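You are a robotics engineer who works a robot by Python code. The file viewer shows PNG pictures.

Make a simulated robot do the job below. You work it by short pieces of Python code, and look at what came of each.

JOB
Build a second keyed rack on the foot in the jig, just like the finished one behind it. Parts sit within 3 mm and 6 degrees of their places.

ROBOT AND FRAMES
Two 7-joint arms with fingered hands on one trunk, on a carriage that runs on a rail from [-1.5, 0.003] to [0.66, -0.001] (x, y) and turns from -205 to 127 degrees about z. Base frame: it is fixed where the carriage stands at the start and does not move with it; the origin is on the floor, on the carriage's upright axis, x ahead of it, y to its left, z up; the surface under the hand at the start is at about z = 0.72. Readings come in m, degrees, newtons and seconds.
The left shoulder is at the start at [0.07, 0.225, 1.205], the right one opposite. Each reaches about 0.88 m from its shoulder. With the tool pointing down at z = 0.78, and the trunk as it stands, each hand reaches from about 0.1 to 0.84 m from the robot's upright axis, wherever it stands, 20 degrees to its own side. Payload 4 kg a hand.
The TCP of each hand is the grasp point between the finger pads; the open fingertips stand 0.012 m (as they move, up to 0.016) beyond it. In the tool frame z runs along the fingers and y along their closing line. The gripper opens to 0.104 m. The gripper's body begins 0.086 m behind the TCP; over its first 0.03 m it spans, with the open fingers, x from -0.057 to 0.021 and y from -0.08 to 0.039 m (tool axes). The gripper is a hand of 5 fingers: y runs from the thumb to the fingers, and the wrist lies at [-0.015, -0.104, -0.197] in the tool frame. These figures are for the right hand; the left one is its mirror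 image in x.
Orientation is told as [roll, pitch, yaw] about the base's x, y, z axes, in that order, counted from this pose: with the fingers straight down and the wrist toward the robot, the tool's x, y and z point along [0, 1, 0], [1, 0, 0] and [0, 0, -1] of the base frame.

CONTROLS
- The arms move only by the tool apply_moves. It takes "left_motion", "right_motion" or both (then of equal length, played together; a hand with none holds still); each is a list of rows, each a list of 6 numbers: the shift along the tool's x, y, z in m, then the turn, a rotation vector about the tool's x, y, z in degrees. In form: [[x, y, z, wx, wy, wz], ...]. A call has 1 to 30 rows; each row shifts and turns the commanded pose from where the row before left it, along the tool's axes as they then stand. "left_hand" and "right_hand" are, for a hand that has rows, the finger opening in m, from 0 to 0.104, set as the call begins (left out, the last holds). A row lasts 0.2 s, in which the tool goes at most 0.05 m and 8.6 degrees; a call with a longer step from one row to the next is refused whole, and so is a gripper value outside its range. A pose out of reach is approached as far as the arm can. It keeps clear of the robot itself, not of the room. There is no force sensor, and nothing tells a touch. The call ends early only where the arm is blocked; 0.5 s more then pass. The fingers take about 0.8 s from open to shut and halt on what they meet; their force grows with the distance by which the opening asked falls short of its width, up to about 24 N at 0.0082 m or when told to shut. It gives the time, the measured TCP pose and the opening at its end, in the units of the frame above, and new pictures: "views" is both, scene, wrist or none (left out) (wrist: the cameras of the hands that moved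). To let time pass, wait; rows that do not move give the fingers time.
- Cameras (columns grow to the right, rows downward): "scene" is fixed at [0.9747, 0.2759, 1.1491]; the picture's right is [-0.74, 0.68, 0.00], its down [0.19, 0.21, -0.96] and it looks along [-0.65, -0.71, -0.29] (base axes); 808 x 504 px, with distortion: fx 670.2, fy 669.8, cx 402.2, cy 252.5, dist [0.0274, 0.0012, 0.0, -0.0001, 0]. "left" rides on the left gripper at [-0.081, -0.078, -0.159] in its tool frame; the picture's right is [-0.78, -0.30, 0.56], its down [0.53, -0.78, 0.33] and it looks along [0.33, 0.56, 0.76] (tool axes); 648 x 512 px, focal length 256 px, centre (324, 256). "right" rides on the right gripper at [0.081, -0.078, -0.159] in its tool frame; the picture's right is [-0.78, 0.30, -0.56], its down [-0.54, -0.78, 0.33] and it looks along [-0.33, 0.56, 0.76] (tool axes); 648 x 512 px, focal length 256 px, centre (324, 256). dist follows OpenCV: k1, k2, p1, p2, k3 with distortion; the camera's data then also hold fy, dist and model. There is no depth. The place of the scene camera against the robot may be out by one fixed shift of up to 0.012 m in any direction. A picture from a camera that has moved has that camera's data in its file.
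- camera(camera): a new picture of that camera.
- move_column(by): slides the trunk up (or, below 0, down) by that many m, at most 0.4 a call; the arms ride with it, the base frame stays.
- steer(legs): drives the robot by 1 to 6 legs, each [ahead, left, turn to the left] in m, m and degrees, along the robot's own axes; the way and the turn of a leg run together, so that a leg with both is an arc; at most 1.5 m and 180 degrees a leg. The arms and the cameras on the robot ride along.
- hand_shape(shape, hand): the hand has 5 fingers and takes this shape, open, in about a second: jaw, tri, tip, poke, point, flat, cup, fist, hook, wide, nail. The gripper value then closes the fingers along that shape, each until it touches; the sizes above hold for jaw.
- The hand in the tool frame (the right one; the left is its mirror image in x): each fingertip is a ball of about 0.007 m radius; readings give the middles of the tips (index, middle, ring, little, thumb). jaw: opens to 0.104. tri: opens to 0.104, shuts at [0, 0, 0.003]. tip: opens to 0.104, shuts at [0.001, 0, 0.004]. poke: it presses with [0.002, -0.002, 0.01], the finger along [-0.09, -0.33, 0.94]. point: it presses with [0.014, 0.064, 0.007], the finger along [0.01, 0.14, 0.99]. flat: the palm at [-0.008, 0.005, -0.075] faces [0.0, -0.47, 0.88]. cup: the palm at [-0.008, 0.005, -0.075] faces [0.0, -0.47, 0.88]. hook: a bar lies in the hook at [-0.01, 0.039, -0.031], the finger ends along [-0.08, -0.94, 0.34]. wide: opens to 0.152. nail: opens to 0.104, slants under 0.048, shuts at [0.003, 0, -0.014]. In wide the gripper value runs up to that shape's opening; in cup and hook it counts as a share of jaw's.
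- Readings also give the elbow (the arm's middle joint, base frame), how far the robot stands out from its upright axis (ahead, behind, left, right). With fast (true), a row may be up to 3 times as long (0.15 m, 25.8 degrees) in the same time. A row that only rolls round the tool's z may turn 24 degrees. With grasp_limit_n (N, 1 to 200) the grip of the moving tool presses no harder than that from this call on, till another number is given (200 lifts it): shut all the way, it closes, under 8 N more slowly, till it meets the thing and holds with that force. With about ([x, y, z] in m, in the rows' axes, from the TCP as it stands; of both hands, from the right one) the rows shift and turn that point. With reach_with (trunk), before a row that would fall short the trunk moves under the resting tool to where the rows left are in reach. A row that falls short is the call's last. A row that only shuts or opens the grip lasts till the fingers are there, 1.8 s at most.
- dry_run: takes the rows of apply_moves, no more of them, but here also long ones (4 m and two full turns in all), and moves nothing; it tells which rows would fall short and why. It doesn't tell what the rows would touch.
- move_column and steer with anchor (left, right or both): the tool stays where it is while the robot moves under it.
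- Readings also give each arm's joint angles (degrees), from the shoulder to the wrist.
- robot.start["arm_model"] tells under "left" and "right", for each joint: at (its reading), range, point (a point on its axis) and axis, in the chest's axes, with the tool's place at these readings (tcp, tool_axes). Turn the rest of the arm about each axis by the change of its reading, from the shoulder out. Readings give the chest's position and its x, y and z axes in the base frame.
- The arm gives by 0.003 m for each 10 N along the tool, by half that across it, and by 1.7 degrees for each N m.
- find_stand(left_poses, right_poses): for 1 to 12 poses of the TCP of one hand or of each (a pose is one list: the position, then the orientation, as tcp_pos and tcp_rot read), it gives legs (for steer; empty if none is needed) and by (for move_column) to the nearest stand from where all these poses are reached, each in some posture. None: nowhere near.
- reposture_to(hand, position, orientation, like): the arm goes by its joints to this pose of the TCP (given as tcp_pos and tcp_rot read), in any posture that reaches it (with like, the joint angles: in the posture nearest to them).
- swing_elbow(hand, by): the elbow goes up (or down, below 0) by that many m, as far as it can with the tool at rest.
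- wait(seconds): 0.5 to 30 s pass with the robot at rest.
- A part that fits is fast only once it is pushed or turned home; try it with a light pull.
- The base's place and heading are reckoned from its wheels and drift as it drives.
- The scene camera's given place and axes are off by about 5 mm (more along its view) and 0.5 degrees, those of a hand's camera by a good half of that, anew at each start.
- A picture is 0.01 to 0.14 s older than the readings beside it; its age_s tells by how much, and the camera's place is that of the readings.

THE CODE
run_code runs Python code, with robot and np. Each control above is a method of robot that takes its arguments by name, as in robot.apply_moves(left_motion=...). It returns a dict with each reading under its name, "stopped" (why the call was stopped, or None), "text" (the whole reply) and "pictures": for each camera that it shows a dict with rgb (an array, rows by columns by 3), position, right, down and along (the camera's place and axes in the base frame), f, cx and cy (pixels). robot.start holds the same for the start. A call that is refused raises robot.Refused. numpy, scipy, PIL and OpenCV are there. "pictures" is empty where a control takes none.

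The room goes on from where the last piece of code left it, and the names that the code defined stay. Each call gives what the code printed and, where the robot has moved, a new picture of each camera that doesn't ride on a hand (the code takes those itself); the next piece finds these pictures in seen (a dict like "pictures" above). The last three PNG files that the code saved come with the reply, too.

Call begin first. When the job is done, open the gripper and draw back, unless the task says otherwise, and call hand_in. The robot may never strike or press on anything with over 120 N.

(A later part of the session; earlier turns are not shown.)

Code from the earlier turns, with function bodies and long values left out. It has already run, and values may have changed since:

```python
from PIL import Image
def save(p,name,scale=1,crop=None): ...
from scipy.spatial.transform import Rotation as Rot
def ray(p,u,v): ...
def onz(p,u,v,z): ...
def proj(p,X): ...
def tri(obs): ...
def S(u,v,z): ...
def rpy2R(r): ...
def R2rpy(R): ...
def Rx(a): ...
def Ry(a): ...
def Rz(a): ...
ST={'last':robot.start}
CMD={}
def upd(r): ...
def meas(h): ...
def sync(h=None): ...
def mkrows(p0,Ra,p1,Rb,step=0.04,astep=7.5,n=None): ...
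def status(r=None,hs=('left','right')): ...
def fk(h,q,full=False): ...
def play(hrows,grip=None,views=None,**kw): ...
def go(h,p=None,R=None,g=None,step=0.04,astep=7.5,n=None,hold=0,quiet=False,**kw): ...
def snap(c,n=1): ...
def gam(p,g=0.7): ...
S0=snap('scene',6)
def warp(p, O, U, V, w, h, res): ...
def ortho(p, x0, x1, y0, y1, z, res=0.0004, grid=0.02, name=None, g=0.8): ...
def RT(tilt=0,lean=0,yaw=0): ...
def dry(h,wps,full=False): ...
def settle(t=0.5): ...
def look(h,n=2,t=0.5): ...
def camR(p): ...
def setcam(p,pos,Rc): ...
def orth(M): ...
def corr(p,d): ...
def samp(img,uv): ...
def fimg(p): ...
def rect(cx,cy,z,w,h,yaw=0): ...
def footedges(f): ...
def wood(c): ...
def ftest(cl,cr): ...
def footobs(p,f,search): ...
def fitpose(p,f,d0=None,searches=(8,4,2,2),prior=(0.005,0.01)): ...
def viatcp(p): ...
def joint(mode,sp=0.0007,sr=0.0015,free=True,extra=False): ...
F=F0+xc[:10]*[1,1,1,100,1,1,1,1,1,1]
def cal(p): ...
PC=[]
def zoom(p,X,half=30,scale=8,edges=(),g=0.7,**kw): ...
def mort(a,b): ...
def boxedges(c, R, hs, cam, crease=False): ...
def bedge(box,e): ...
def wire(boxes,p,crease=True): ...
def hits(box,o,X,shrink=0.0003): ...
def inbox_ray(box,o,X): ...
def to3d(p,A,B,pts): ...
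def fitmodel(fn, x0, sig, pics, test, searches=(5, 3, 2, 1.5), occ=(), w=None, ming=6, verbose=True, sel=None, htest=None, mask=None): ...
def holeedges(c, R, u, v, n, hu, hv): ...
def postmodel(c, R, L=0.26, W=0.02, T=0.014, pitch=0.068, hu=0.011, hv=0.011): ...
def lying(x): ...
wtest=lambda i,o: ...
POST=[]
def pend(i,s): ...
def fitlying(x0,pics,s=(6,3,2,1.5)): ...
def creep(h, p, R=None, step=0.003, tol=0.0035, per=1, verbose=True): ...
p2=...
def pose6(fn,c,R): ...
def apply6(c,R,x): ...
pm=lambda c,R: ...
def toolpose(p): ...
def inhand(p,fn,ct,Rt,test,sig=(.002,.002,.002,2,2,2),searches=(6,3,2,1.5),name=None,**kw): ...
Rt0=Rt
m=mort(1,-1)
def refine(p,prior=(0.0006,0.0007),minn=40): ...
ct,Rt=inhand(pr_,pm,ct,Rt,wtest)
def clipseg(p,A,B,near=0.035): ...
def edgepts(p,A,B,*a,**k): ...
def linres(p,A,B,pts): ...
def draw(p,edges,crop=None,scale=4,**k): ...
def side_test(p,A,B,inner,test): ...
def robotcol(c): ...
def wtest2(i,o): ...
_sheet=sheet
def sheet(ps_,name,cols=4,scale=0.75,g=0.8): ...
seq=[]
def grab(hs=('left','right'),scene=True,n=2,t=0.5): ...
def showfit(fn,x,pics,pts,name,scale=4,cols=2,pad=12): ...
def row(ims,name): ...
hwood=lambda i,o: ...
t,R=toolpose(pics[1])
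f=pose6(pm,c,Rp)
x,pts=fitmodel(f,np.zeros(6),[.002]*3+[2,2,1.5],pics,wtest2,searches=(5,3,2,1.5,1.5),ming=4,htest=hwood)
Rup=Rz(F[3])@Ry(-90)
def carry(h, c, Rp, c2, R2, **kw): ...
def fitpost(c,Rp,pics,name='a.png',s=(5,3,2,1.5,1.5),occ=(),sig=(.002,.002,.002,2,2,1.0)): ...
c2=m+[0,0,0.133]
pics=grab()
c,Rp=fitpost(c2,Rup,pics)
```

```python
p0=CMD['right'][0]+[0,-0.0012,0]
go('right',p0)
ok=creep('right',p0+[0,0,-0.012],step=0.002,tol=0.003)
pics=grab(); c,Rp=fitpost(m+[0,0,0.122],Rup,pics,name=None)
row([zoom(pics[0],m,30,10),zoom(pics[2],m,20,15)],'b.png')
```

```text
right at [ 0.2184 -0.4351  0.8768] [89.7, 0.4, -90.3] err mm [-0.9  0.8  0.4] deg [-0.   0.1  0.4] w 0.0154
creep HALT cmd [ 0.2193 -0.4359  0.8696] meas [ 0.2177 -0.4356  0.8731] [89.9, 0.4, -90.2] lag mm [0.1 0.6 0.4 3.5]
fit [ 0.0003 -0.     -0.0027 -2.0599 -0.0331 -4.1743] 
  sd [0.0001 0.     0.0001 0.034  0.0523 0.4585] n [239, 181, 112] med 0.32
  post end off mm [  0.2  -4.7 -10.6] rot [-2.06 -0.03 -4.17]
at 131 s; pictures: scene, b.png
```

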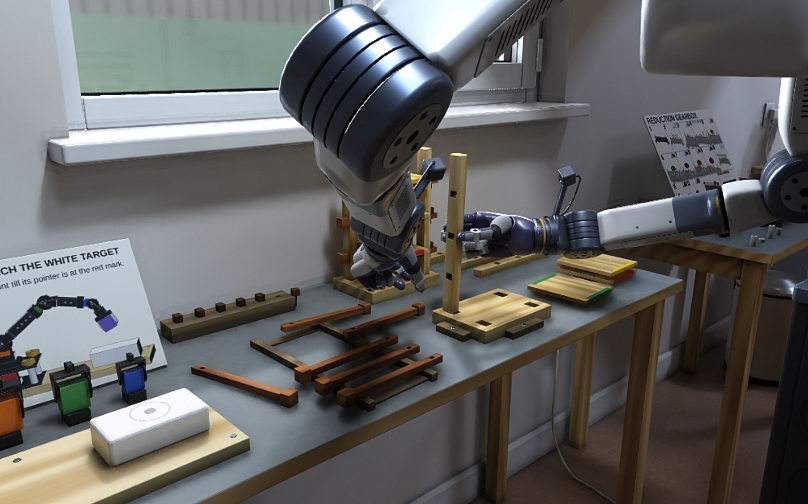

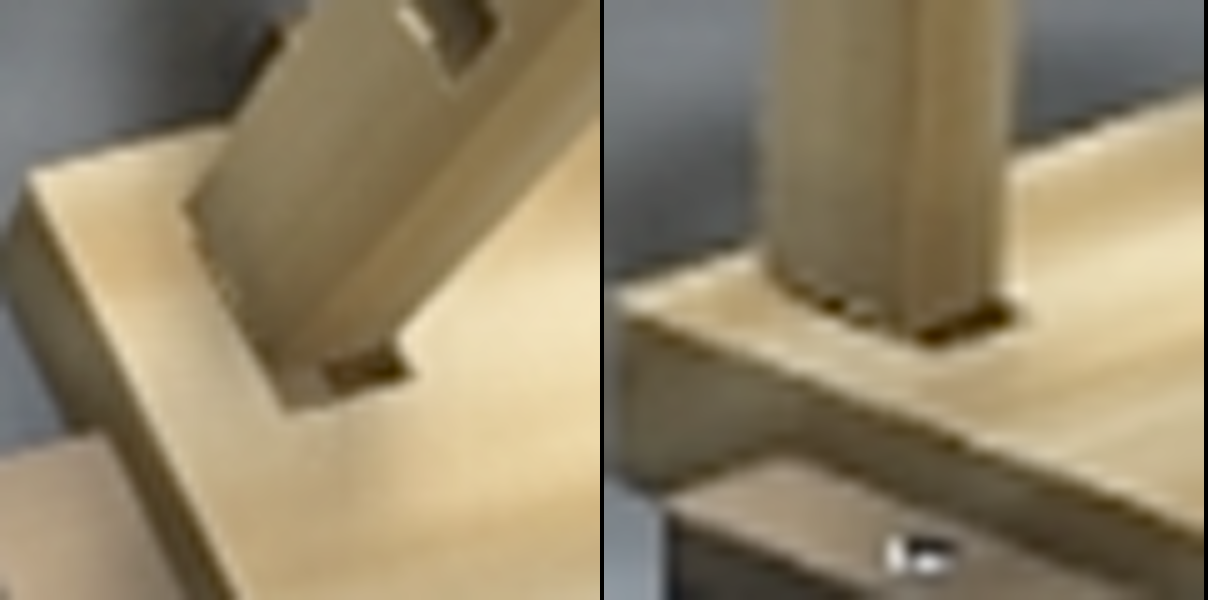

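```python
go('right',p0+[0,0,0.006],step=0.005)
cti,Rti=np.array([-0.001,-0.0005,0.003]),Rot.from_rotvec([0,-1,-1.5],degrees=True).as_matrix()@Rt0
def lean(tag):
    p=cal(snap('right')); a,b=inhand(p,pm,cti,Rti,wtest2,sig=(.001,.002,.001,0.3,1,2),searches=(7,4,2,1.5),verbose=False,htest=hwood,ming=4)
    r=ST['last']; print(tag,round(r['time_s'],1),np.round(a*1000,1),np.round(Rot.from_matrix(b@Rt0.T).as_rotvec(degrees=True),2),r['right_grip_width'],[r['right_fingertips'][k][1] for k in (0,1,4)])
lean('up'); settle(); lean('wait')
for i in range(4): go('right',quiet=True); lean('zero row')
for i in range(3):
    go('right',CMD['right'][0]+[0,0,0.002],quiet=True); lean('up2')
for i in range(3):
    go('right',CMD['right'][0]-[0,0,0.002],quiet=True); lean('down2')
for i in range(2): settle(); lean('wait')
for i in range(3): go('left',CMD['left'][0]+[0,0,0.003*(-1)**i],quiet=True); lean('left moves')
```

```text
right at [ 0.2169 -0.4341  0.8829] [89.7, 0.5, -90.3] err mm [-2.4  1.8  0.5] deg [0.1 0.1 0.4] w 0.015
up 131.9 [-0.8 -0.5  5. ] [-1.   -1.63 -1.06] 0.015 [0.0143, 0.0152, -0.0158]
wait 132.4 [-0.8 -0.6  5. ] [-0.99 -1.62 -1.05] 0.015 [0.0143, 0.0152, -0.0158]
zero row 132.7 [-0.8 -0.6  5. ] [-1.11 -1.61 -1.05] 0.015 [0.0143, 0.0152, -0.0158]
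zero row 133.0 [-0.8 -0.6  5. ] [-1.02 -1.62 -1.05] 0.015 [0.0143, 0.0152, -0.0158]
zero row 133.3 [-0.8 -0.6  4.9] [-1.04 -1.63 -1.04] 0.015 [0.0143, 0.0152, -0.0158]
zero row 133.6 [-0.8 -0.6  5. ] [-1.07 -1.61 -1.05] 0.015 [0.0143, 0.0152, -0.0158]
up2 134.3 [-0.8 -0.5  5.1] [-0.84 -1.81 -0.5 ] 0.0149 [0.0136, 0.0152, -0.0159]
up2 134.9 [-1.7  1.1  8. ] [-2.4   0.01  1.47] 0.0146 [0.0145, 0.0139, -0.0157]
up2 135.4 [-0.2 -1.2  4.8] [-1.2  -2.61 -1.26] 0.0142 [0.0147, 0.0139, -0.017]
down2 135.9 [-0.6 -0.8  5.4] [-1.28 -2.78  0.03] 0.0142 [0.0145, 0.0139, -0.017]
down2 136.4 [-0.6 -0.8  5.3] [-1.13 -2.84  0.06] 0.0142 [0.0145, 0.0139, -0.017]
down2 136.9 [-0.7 -0.7  5.4] [-1.33 -2.67  0.22] 0.0143 [0.0137, 0.0142, -0.017]
wait 137.4 [-0.8 -0.8  5.2] [-1.16 -2.7   0.9 ] 0.0147 [0.0137, 0.0142, -0.017]
wait 137.9 [-0.8 -0.7  5.3] [-1.14 -2.62  0.87] 0.0147 [0.0137, 0.0142, -0.017]
left moves 138.6 [-0.8 -0.7  5.3] [-1.14 -2.64  0.88] 0.0147 [0.0137, 0.0154, -0.0171]
left moves 139.2 [-1.3 -0.6  5.4] [-0.89 -2.2  -0.41] 0.0147 [0.0137, 0.0154, -0.0163]
left moves 139.9 [-1.3 -0.6  5.4] [-0.93 -2.2  -0.42] 0.0147 [0.0137, 0.0154, -0.0163]
at 140 s; pictures: scene
```

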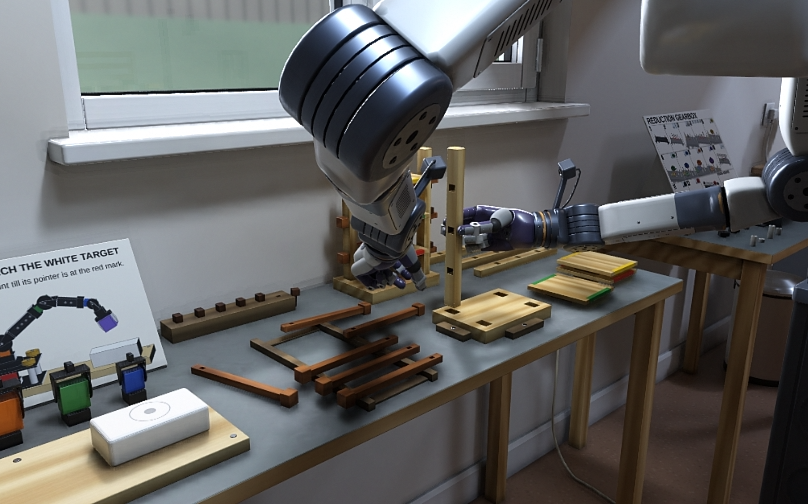

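```python
go('right',quiet=True,grasp_limit_n=8,hold=3); lean('8N')
for k in range(2):
    for i in range(3):
        go('right',CMD['right'][0]+[0,0,0.003],quiet=True); lean('up')
    for i in range(3):
        go('right',CMD['right'][0]-[0,0,0.003],quiet=True); lean('down')
for i in range(2): settle(); lean('wait')
```

```text
8N 141.1 [-1.2 -1.3  5.2] [-1.07 -1.59 -1.89] 0.0162 [0.0144, 0.016, -0.0182]
up 141.6 [-1.2 -1.3  5. ] [-1.07 -1.79 -1.88] 0.0163 [0.0144, 0.016, -0.0182]
up 142.3 [-1.2 -1.3  5.1] [-0.98 -1.76 -1.88] 0.0164 [0.0144, 0.016, -0.0182]
up 142.9 [-1.2 -1.3  5. ] [-1.18 -1.77 -1.87] 0.0164 [0.0144, 0.016, -0.0182]
down 143.4 [-1.2 -1.3  5. ] [-1.06 -1.77 -1.88] 0.0166 [0.0144, 0.0144, -0.0182]
down 143.9 [-0.9 -1.2  5.6] [-1.32 -1.52 -0.98] 0.0167 [0.0144, 0.0144, -0.0182]
down 144.4 [-0.9 -1.3  5.3] [-1.17 -1.67 -0.91] 0.0167 [0.0144, 0.0144, -0.0182]
up 145.0 [-0.9 -1.2  5.4] [-1.15 -1.63 -0.92] 0.0167 [0.0144, 0.0144, -0.0182]
up 145.6 [-0.9 -1.2  5.4] [-1.35 -1.61 -0.94] 0.0167 [0.0144, 0.0144, -0.0182]
up 146.2 [-0.9 -1.2  5.4] [-1.33 -1.61 -0.94] 0.0167 [0.0144, 0.0144, -0.0182]
down 146.7 [-0.9 -1.2  5.5] [-1.14 -1.54 -0.96] 0.0167 [0.0144, 0.0144, -0.0182]
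down 147.2 [-0.9 -1.2  5.5] [-1.12 -1.55 -0.95] 0.0167 [0.0144, 0.0144, -0.0182]
down 147.9 [-0.9 -1.3  5.3] [-1.23 -1.63 -0.92] 0.0167 [0.0144, 0.0144, -0.0182]
wait 148.4 [-0.9 -1.3  5.2] [-1.31 -1.69 -0.88] 0.0167 [0.0144, 0.0144, -0.0182]
wait 148.9 [-0.9 -1.3  5.3] [-1.22 -1.65 -0.91] 0.0167 [0.0144, 0.0144, -0.0182]
at 149 s; pictures: scene
```

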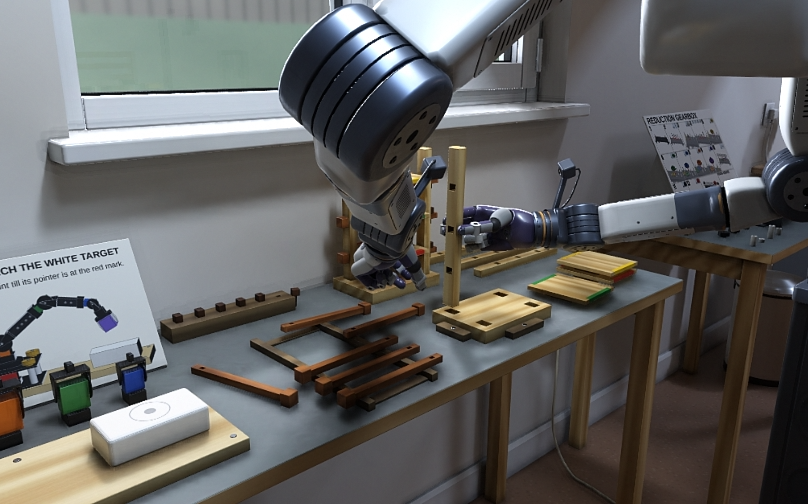

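```python
def postnow(hs=('left','right'),name=None,**k):
    global ct,Rt
    pics=grab(hs); pr_=pics[list(hs).index('right')]
    t,R=toolpose(pr_)
    a,b=inhand(pr_,pm,ct,Rt,wtest2,sig=(.001,.002,.001,0.3,1,2),searches=(7,4,2),verbose=False,htest=hwood,ming=4)
    c,Rp=fitpost(t+R@a,R@b,pics,name=name,s=(3,2,1.5),**k)
    ct,Rt=R.T@(c-t),R.T@Rp
    return c,Rp,pics
def align_post(gap=0.002,tries=4,**k):
    for i in range(tries):
        c,Rp,pics=postnow(**k); e=c-0.13*Rp[:,0]-m; a=Rot.from_matrix(Rp@Rup.T).as_rotvec(degrees=True)
        if np.abs(e[:2]).max()<0.0007 and e[2]<gap+0.0015 and np.abs(a[:2]).max()<1.0: return True,e,pics
        carry('right',c,Rp,m+[0,0,0.13+gap],Rup,step=0.005,quiet=True)
    return False,e,pics
ct,Rt=cti,Rti
ok,e,pics=align_post()
if ok:
    p0=CMD['right'][0]
    ok=creep('right',p0+[0,0,-e[2]-0.008],step=0.003,tol=0.003)
c,Rp,pics=postnow(name='a.png')
row([zoom(pics[0],m,30,10),zoom(pics[2],m,20,15)],'b.png')
```

```text
fit [-0.0013  0.0006  0.0006 -0.4146 -0.8782 -1.0293] 
  sd [0.0001 0.     0.     0.0293 0.0446 0.3669] n [170, 275, 125] med 0.34
  post end off mm [ 0.4 -1.9 10.3] rot [-0.89  0.88 -2.12]
fit [-0.0012  0.0005  0.0004 -0.4159 -1.0881 -1.1986] 
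  sd [0.0001 0.     0.     0.0263 0.0444 0.369 ] n [220, 274, 147] med 0.37
  post end off mm [0.2 0.3 1.8] rot [ 0.26 -0.27 -0.14]
creep ok cmd [ 0.2169 -0.4362  0.8643] meas [ 0.2164 -0.4357  0.8656] [90.8, 1.6, -88.3] lag mm [1.  0.6 1.4 1.3]
fit [-0.0011  0.0005  0.0005 -0.3989 -0.8966 -1.3028] 
  sd [0.0001 0.     0.     0.0323 0.0535 0.3646] n [152, 272, 114] med 0.32
  post end off mm [-1.5  0.2 -7.1] rot [ 0.36  0.31 -0.92]
at 153 s; pictures: scene, a.png, b.png
```

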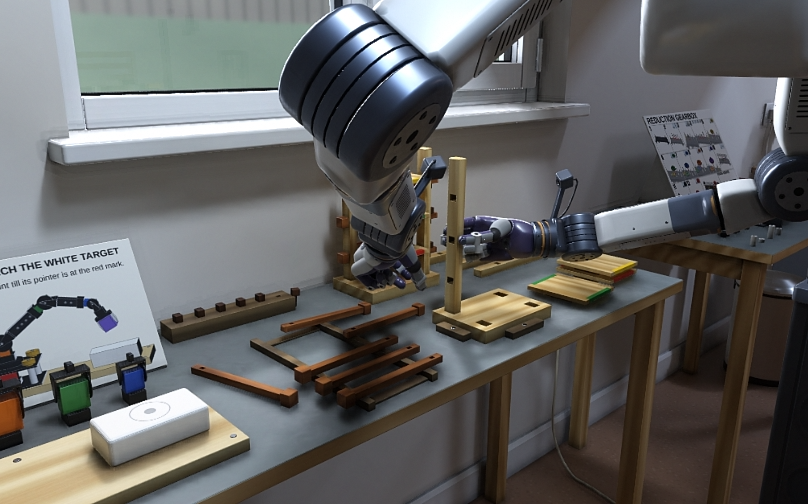

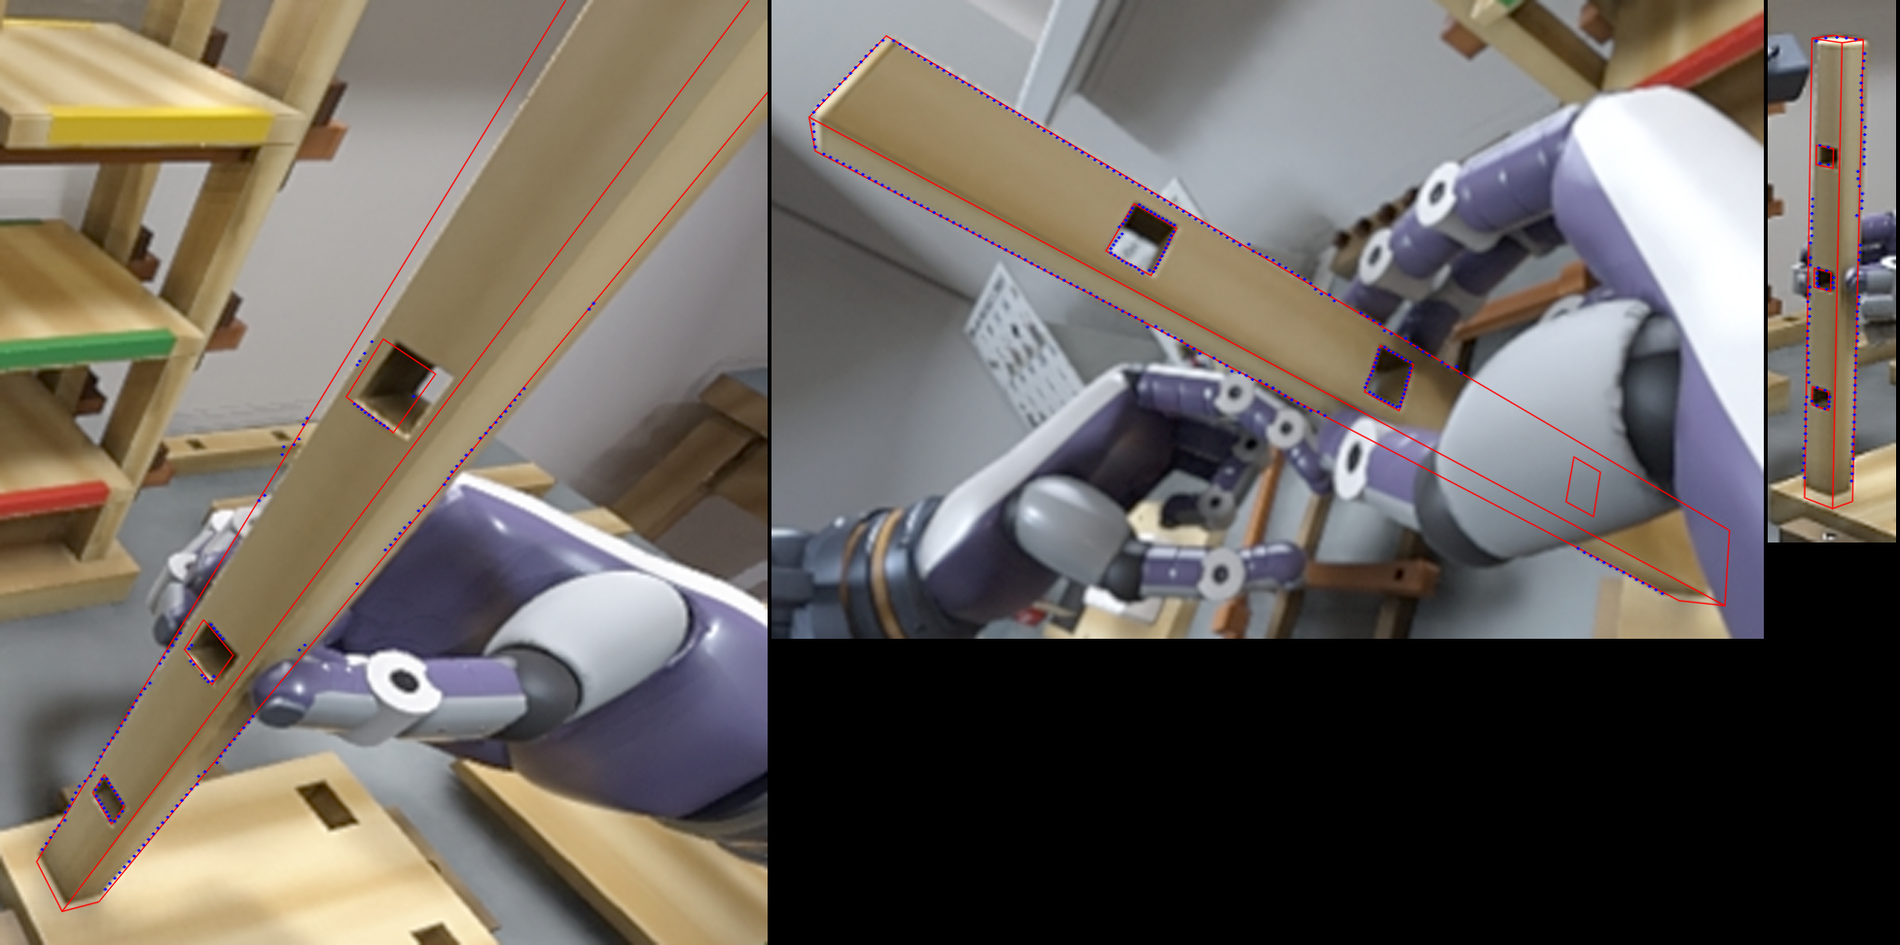

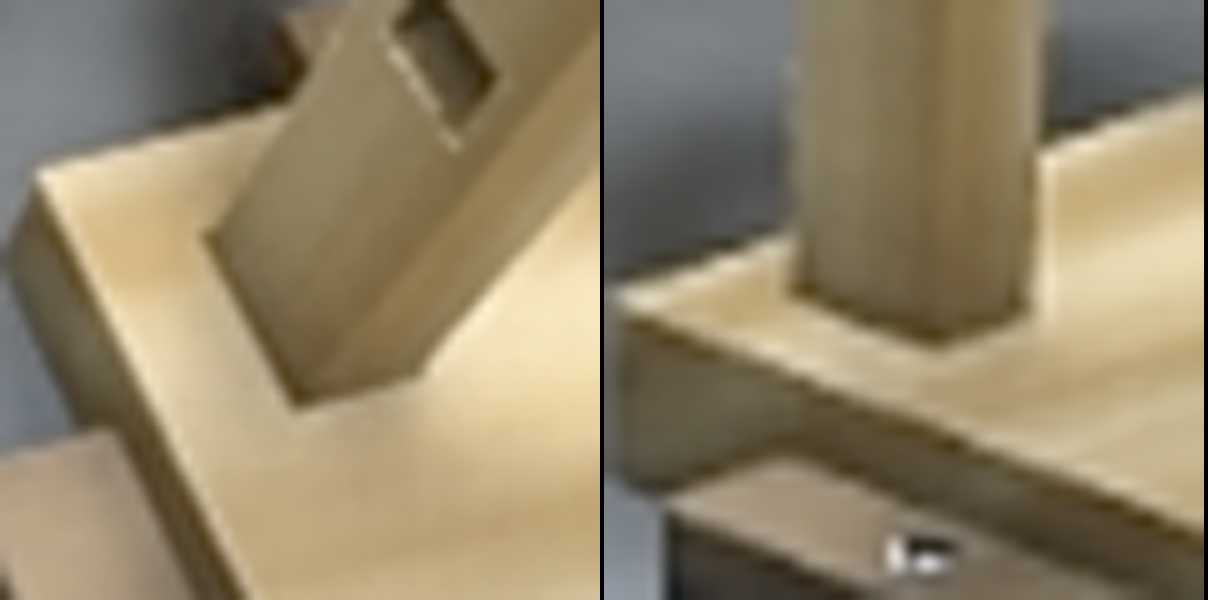

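```python
p0=CMD['right'][0]
ok=creep('right',p0+[0,0,-0.018],step=0.002,tol=0.0035)
pics=grab(); c,Rp=fitpost(m+[0,0,0.1075],Rup,pics,s=(8,5,3,2,1.5))
```

```text
creep HALT cmd [ 0.2169 -0.4362  0.8481] meas [ 0.217  -0.4352  0.852 ] [91.0, 1.4, -88.5] lag mm [1.4 0.8 2.3 2.3 1.1 0.9 2.6 2.5 3.9]
fit [-0.0009  0.0001  0.0021  0.0042  0.0067 -0.1364] 
  sd [0.0001 0.     0.0001 0.0311 0.0529 0.324 ] n [288, 221, 130] med 0.36
  post end off mm [ -0.9   0.1 -20.4] rot [ 0.    0.01 -0.14]
at 159 s; pictures: scene, a.png
```

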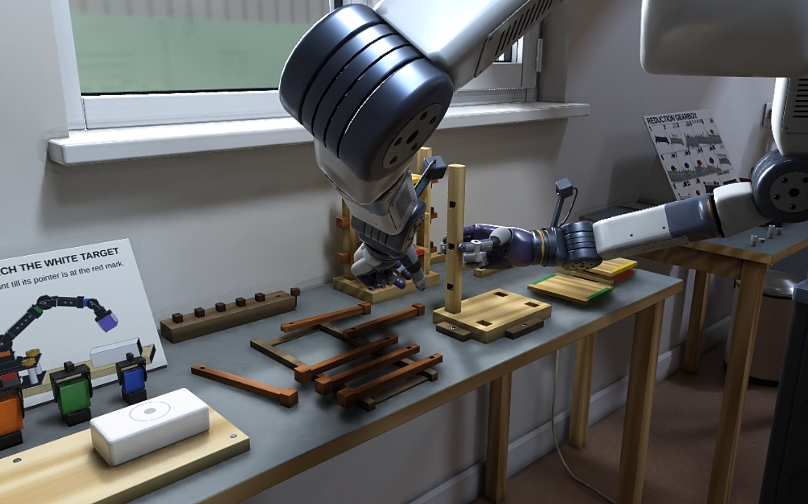

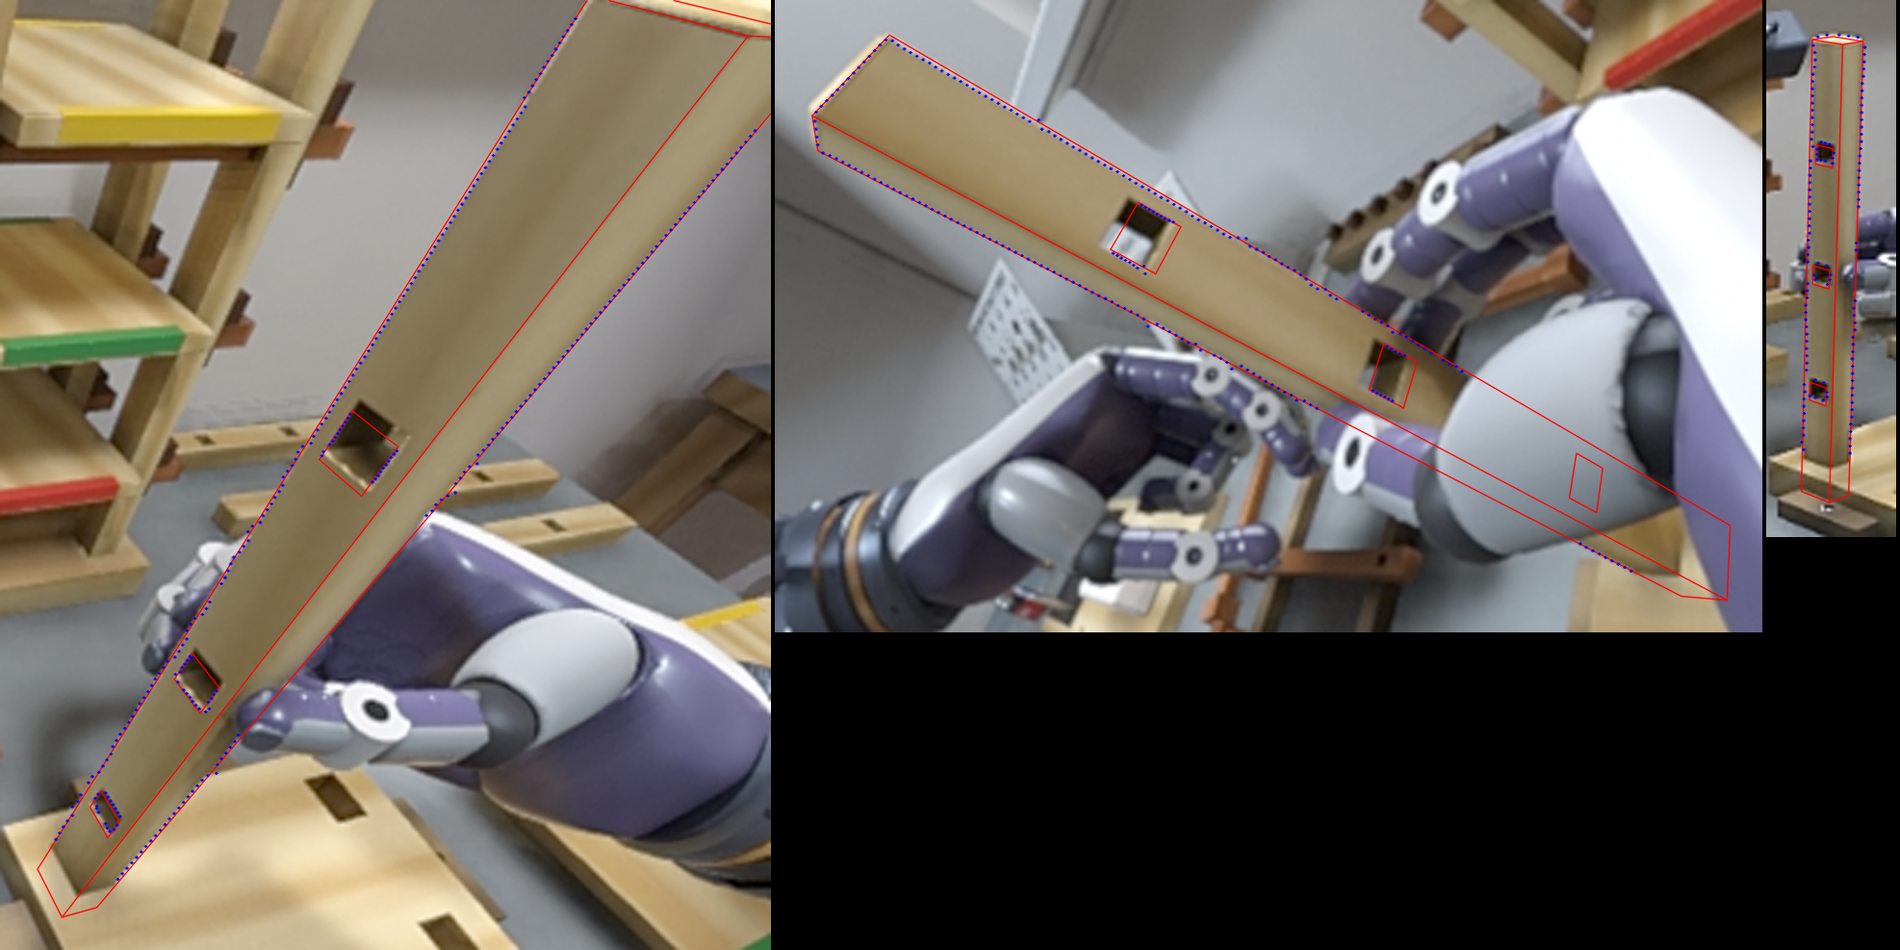

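```python
c,Rp=fitpost(m+[0,0,0.1115],Rup,pics,s=(2,1.5,1.5),name=None); print('top',c[2]+0.13)
SC=cal(S0)
# model post tops from the scene camera and hand cameras
def A(u,v): return (SC,320+u/7,135+v/7)
print('front +x',tri([A(368,135),(PC[16],866/2,262/2)]))
print('front -x',tri([A(732,92),(PC[16],1067/2,108/2),(PC[17],289/2,145/2)]))
print('back -x',tri([A(557,68),(PC[16],988/2,73/2),(PC[17],357/2,103/2)]))
print('back +x',tri([A(200,104),(PC[16],817/2,212/2)]))
s=pics[2]
E=[((0.1,-0.6,z),(0.25,-0.6,z)) for z in (0.9845,)]
top=c+[0,0,0.13]
row([zoom(SC,(0.238,-0.612,0.98),15,20),zoom(s,top,15,20,wire(pm(c,Rp)[0],s))],'a.png')
for mz in (0.7425,0.7245,0.7225,0.72):
    pass
ims=[]
for p,mm in [(PC[3],mort(1,-1)),(PC[11],mort(-1,1)),(PC[10],mort(-1,-1))]:
    ims.append(zoom(p,mm,30,10,rect(mm[0],mm[1],mm[2],0.0166,0.0226,F[3])+rect(mm[0],mm[1],mm[2]-0.018,0.0166,0.0226,F[3])+rect(mm[0],mm[1],mm[2]-0.024,0.0166,0.0226,F[3])))
row(ims,'b.png')
```

```text
fit [-0.0007  0.0001  0.0006 -0.0109 -0.053  -0.0693] 
  sd [0.0001 0.     0.0001 0.0303 0.047  0.3033] n [319, 253, 135] med 0.33
  post end off mm [ -0.6   0.1 -17.9] rot [-0.01 -0.05 -0.07]
top 0.9845503464777441
front +x (array([ 0.2409, -0.6092,  0.9832]), [array([0.2, 0.1]), array([-0.2, -0. ])])
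front -x (array([ 0.1168, -0.6093,  0.9832]), [array([-0. ,  0.1]), array([ 0. , -0.2]), array([-0.1,  0. ])])
back -x (array([ 0.1173, -0.676 ,  0.9834]), [array([ 0.1, -0.1]), array([-0.6, -0.3]), array([-0.2,  0.7])])
back +x (array([ 0.2392, -0.6771,  0.9837]), [array([0.2, 0.1]), array([-0.2, -0. ])])
at 159 s; pictures: a.png, b.png
```

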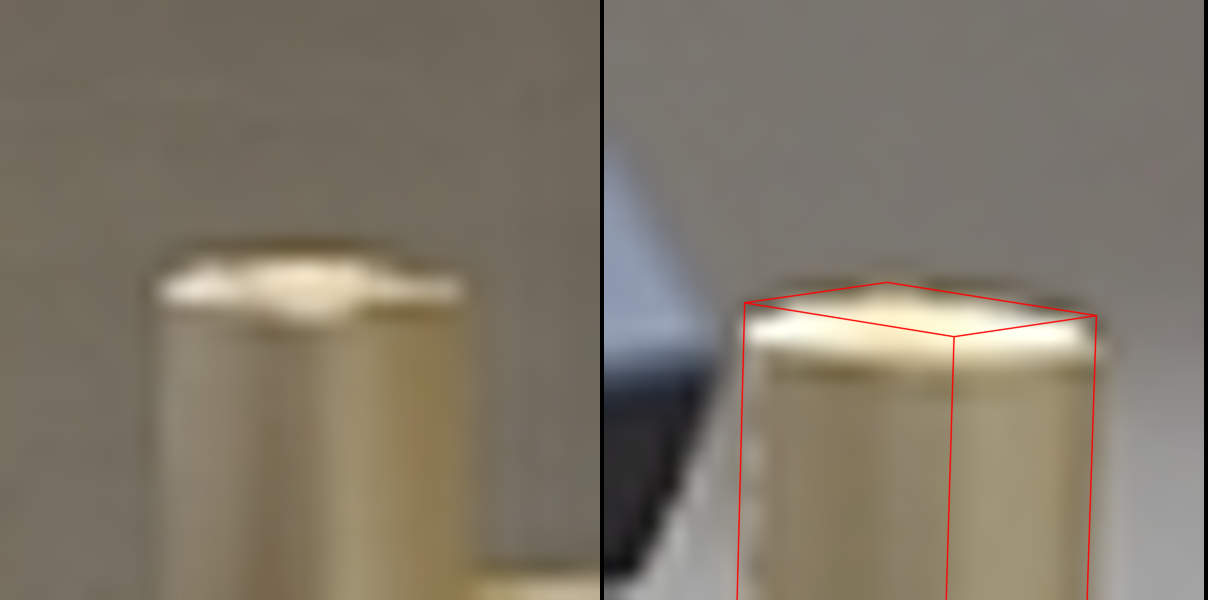

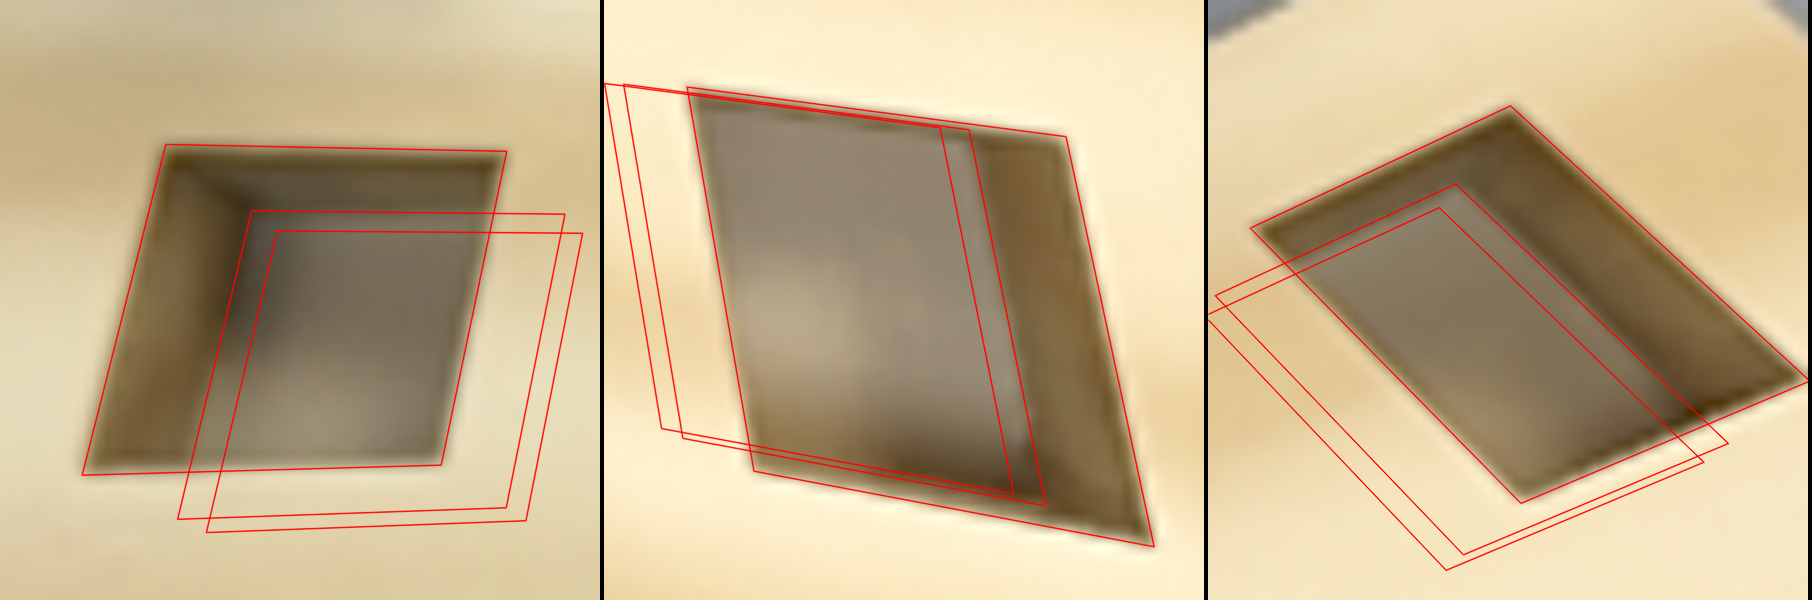

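```python
p0=CMD['right'][0].copy()
ok=creep('right',p0+[0,0,0.009],step=0.0015,tol=0.003)
pics=grab(); c,Rp=fitpost(m+[0,0,0.1135],Rup,pics,s=(4,2,1.5,1.5),name=None)
ok=creep('right',p0,step=0.002,tol=0.004)
go('right',p0+[0,0,0.003])
go('right',g=0.05,hold=3)
pics=grab(); c,Rp=fitpost(m+[0,0,0.112],Rup,pics,s=(4,2,1.5,1.5))
```

```text
creep ok cmd [ 0.2169 -0.4362  0.8571] meas [ 0.2164 -0.4338  0.8578] [90.7, 1.7, -88.6] lag mm [-3.  -1.  -0.1  0.2  0.3  1.  -0.7]
fit [-0.0004  0.0003 -0.001  -0.2173  0.208   0.3063] 
  sd [0.0001 0.     0.     0.0308 0.0465 0.2933] n [321, 259, 129] med 0.37
  post end off mm [ -0.9  -0.2 -17.5] rot [-0.22  0.21  0.31]
creep HALT cmd [ 0.2169 -0.4362  0.8499] meas [ 0.2169 -0.436   0.8541] [91.0, 1.5, -88.5] lag mm [-0.4  1.2  2.9  4.2]
right at [ 0.2167 -0.4358  0.8542] [90.9, 1.5, -88.5] err mm [-0.2  0.4  3.1] deg [ 0.2 -0.2  0. ] w 0.0169
right at [ 0.215  -0.4341  0.8514] [90.7, 1.4, -88.4] err mm [-1.9  2.1  0.3] deg [0.1 0.  0.1] w 0.0493
fit [-0.0007 -0.0001 -0.0001  0.0124  0.0314 -0.0373] 
  sd [0.0001 0.     0.0001 0.0306 0.046  0.294 ] n [334, 286, 144] med 0.32
  post end off mm [ -0.8  -0.1 -18.1] rot [ 0.01  0.03 -0.04]
at 168 s; pictures: scene, a.png
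```

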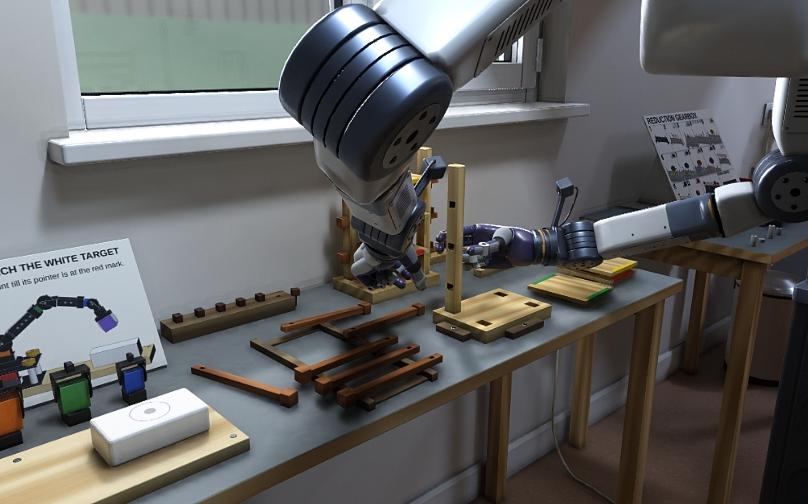

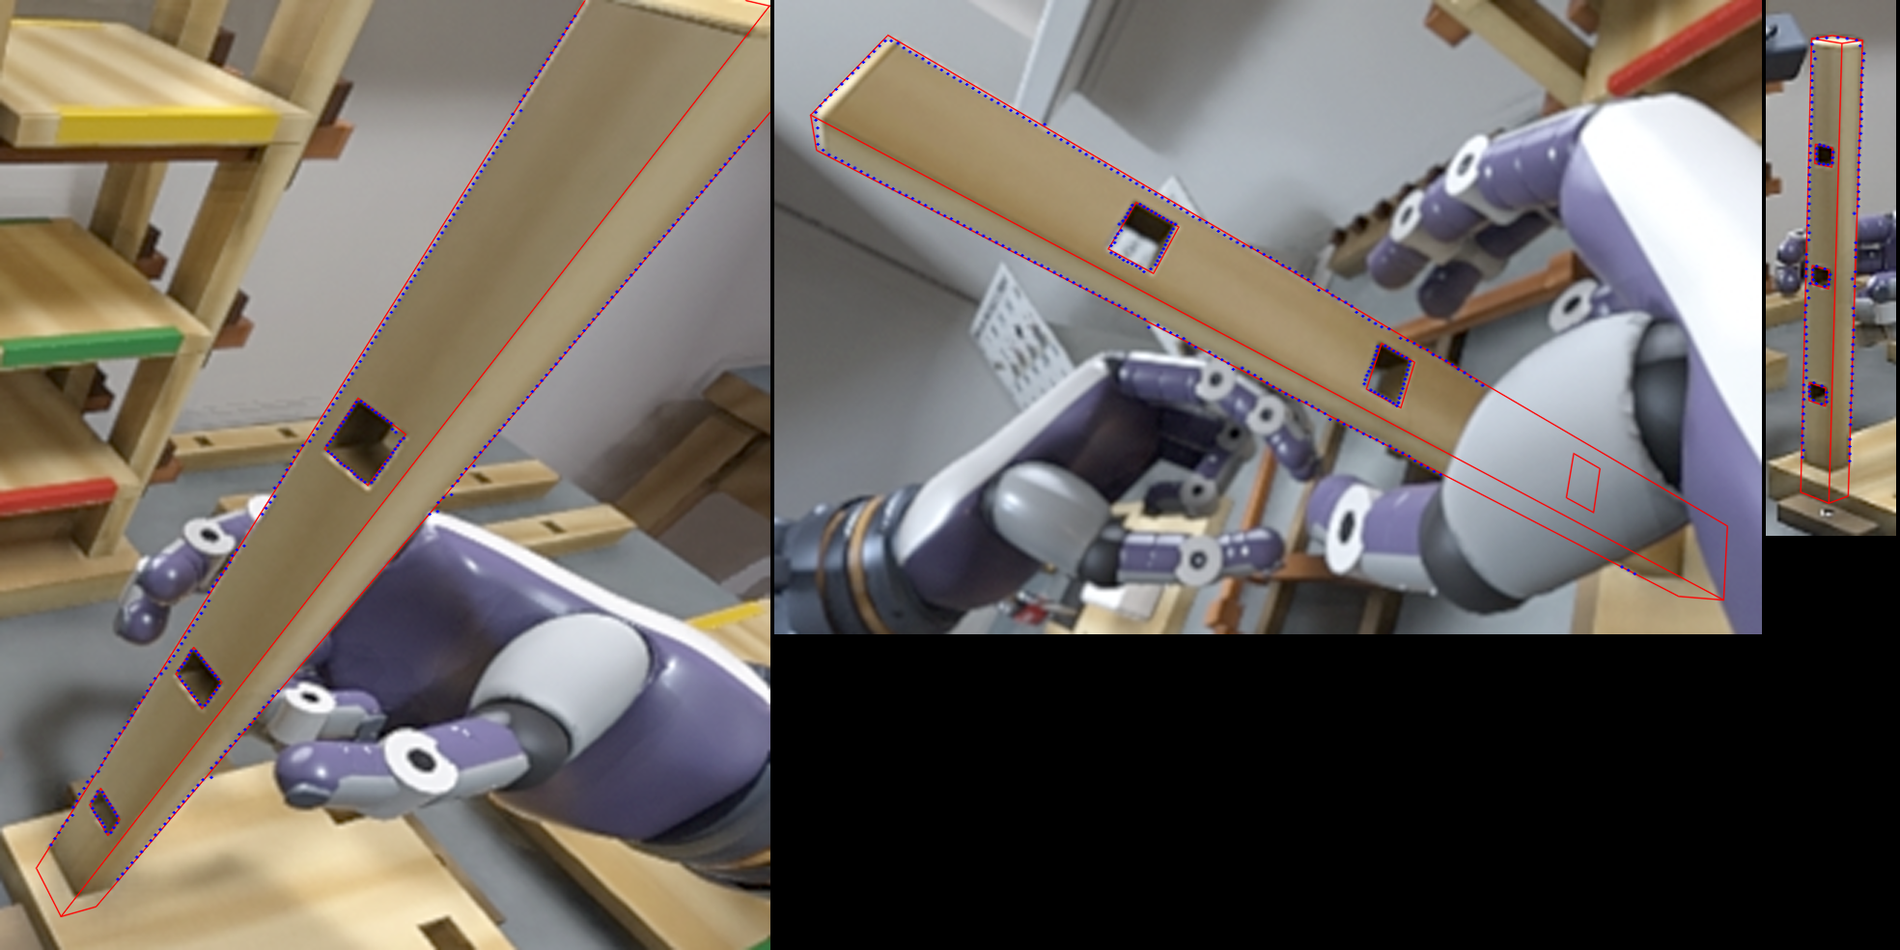

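```python
go('right',CMD['right'][0]+[-0.10,0,0.02])
go('right',(0.0,-0.47,0.90),RT(45))
def hover_post(x,off=-0.03,g=0.036):
    def tgt(x,z): return np.array([x[0],x[1],z])+Rz(x[3])@np.array([off,0,0])
    go('right',tgt(x,0.82),RT(0,0,x[3]),g=g,quiet=True)
    p=cal(look('right')); x,pts=fitlying(x,[p],s=(8,4,2,1.5))
    go('right',tgt(x,0.757),RT(0,0,x[3]),step=0.015,quiet=True)
    p=cal(look('right')); x2,pts=fitlying(x,[p])
    row([zoom(p,(x[0],x[1],0.73),(200,150),3,wire(lying(x2)[0],p),pts=pts[0])],'a.png')
    return x2,tgt(x2,0.7315),len(pts[0])>100 and np.abs(x2[:2]-x[:2]).max()<0.003
x,tg,good=hover_post(POST[1]); print(good,tg)
```

```text
right at [ 0.1154 -0.4353  0.8717] [90.7, 1.5, -88.4] err mm [-1.5  0.9  0.6] deg [0.2 0.  0.1] w 0.0493
right at [-0.002  -0.4689  0.8997] [45.0, 0.2, -89.9] err mm [-2.   1.1 -0.3] deg [0.2 0.  0.1] w 0.0493
fit [-0.1245 -0.5702  0.7354 -0.2323  0.26    0.022   0.016   0.068   0.0106  0.0126] 
  sd [0.0001 0.0001 0.0003 0.0413 0.     0.     0.     0.     0.     0.    ] n [260] med 0.09
fit [-0.126  -0.5698  0.7355 -0.1943  0.26    0.022   0.016   0.068   0.0106  0.0126] 
  sd [0.0001 0.0001 0.0002 0.0376 0.     0.     0.     0.     0.     0.    ] n [286] med 0.08
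True [-0.156  -0.5697  0.7315]
at 175 s; pictures: scene, a.png
```

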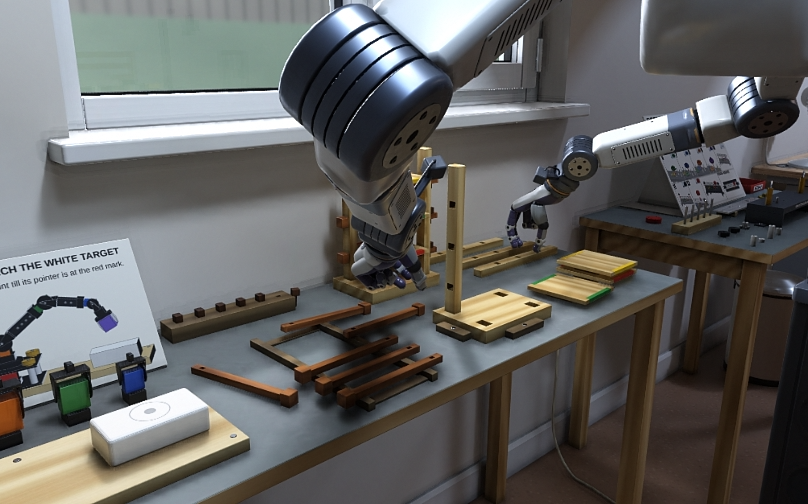

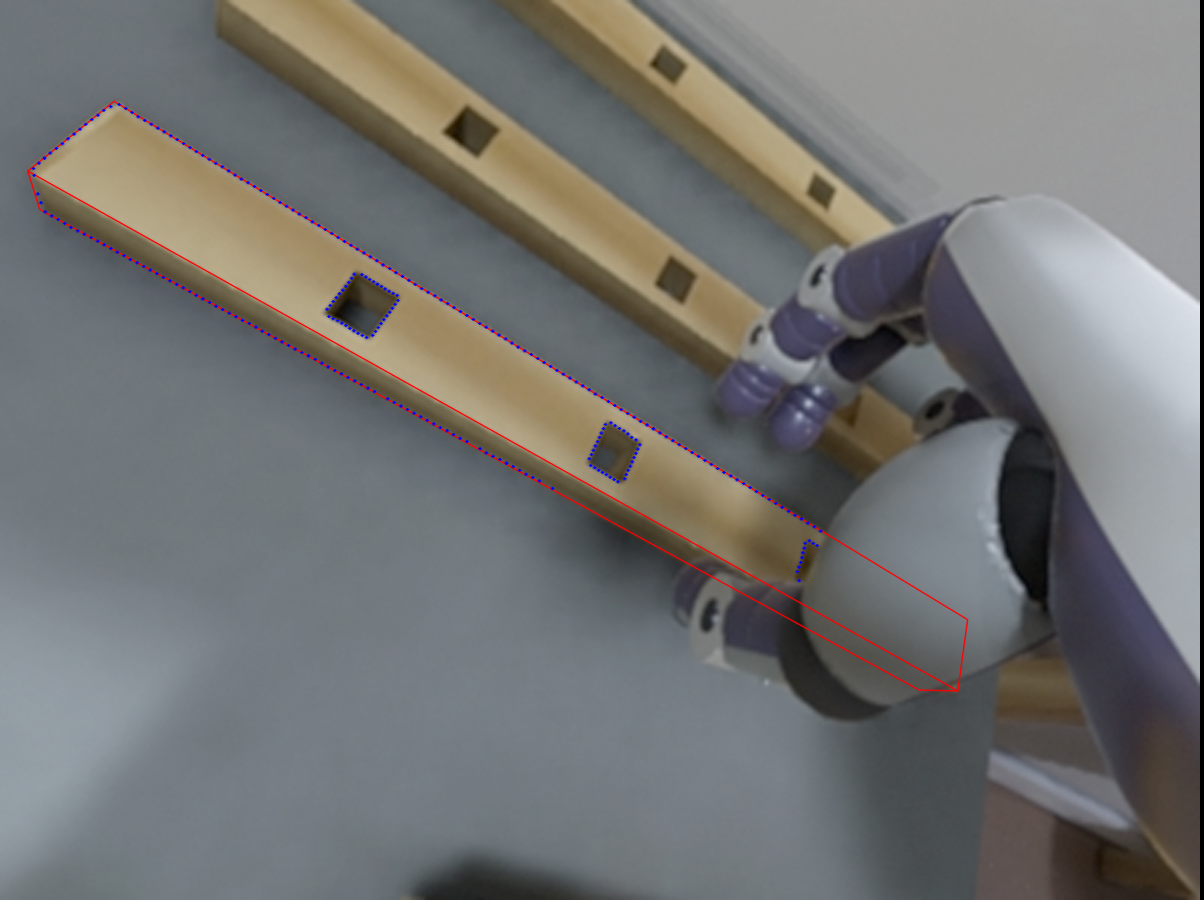

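```python
def take_post(x,tg):
    global ct,Rt
    if not creep('right',tg,step=0.004): return False
    r=go('right',g=0.0,hold=5,grasp_limit_n=10); print(r['right_fingertips'])
    p=cal(look('right')); x2,pts=fitlying(x,[p])
    t,R=toolpose(p); ct=R.T@(np.array([x2[0],x2[1],x2[2]-0.008])-t); Rt=R.T@Rz(x2[3]); print('in hand',ct)
    go('right',tg+[0,0,0.04],step=0.008)
    return 0.012<ST['last']['right_grip_width']<0.025
def postnow(hs=('left','right'),name=None,s=(8,5,3,2,1.5),**k):
    global ct,Rt
    pics=grab(hs); t,R=toolpose(pics[list(hs).index('right')])
    c,Rp=fitpost(t+R@ct,R@Rt,pics,name=name,s=s,**k)
    ct,Rt=R.T@(c-t),R.T@Rp
    return c,Rp,pics
def standing(a,b): return (mort(a,b)+[0,0,0.112],Rup,np.array([0.13,0.011,0.008]))
OCC=[standing(1,-1)]
m=mort(-1,-1)
if take_post(x,tg):
    go('right',(-0.13,-0.48,0.87))
    go('right',(-0.03,-0.44,0.885),RT(90,0,F[3]),astep=6)
    go('right',(m[0]-0.004,m[1],0.858))
    c,Rp,pics=postnow(name='a.png',occ=OCC,s=(10,6,4,3,2,1.5))
```

```text
creep ok cmd [-0.156  -0.5697  0.7315] meas [-0.1549 -0.5703  0.7345] [0.1, -0.3, -90.0] lag mm [1.2 0.3 0.9 0.9 1.5 1.1 3.1]
right at [-0.1566 -0.5707  0.7329] [0.1, 0.0, -90.1] err mm [-0.6 -1.   1.4] deg [-0.  -0.1  0.1] w 0.0169
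[[0.0089, 0.0139, 0.0045], [-0.0091, 0.0138, 0.0043], [-0.0251, -0.0077, -0.0634], [-0.0362, -0.0071, -0.0684], [-0.0002, -0.0178, 0.0026]]
fit [-0.126  -0.5693  0.7346 -0.7739  0.26    0.022   0.016   0.068   0.0106  0.0126] 
  sd [0.0001 0.0001 0.0001 0.0384 0.     0.     0.     0.     0.     0.    ] n [273] med 0.09
in hand [ 0.0304 -0.0009  0.0052]
right at [-0.1557 -0.5701  0.7725] [0.1, 0.0, -90.1] err mm [ 0.3 -0.4  1. ] deg [-0.  -0.1  0.1] w 0.0169
right at [-0.1322 -0.4809  0.8704] [0.0, -0.1, -90.1] err mm [-2.2 -0.9  0.4] deg [-0.1  0.   0.1] w 0.0169
right at [-0.031  -0.4415  0.8852] [90.0, -0.2, -90.2] err mm [-1.  -1.5  0.2] deg [-0.2  0.  -0. ] w 0.0169
right at [ 0.0914 -0.4333  0.8564] [89.9, -0.1, -90.2] err mm [-2.1 -0.2 -1.6] deg [-0.1  0.1 -0. ] w 0.0169
fit [-0.0013  0.0011  0.0004  0.0226  0.8057 -0.9066] 
  sd [0.0001 0.     0.0001 0.0316 0.065  0.3823] n [182, 313, 137] med 0.28
  post end off mm [-2.9  4.2 15.5] rot [ 0.62  1.06 -1.02]
at 190 s; pictures: scene, a.png
```

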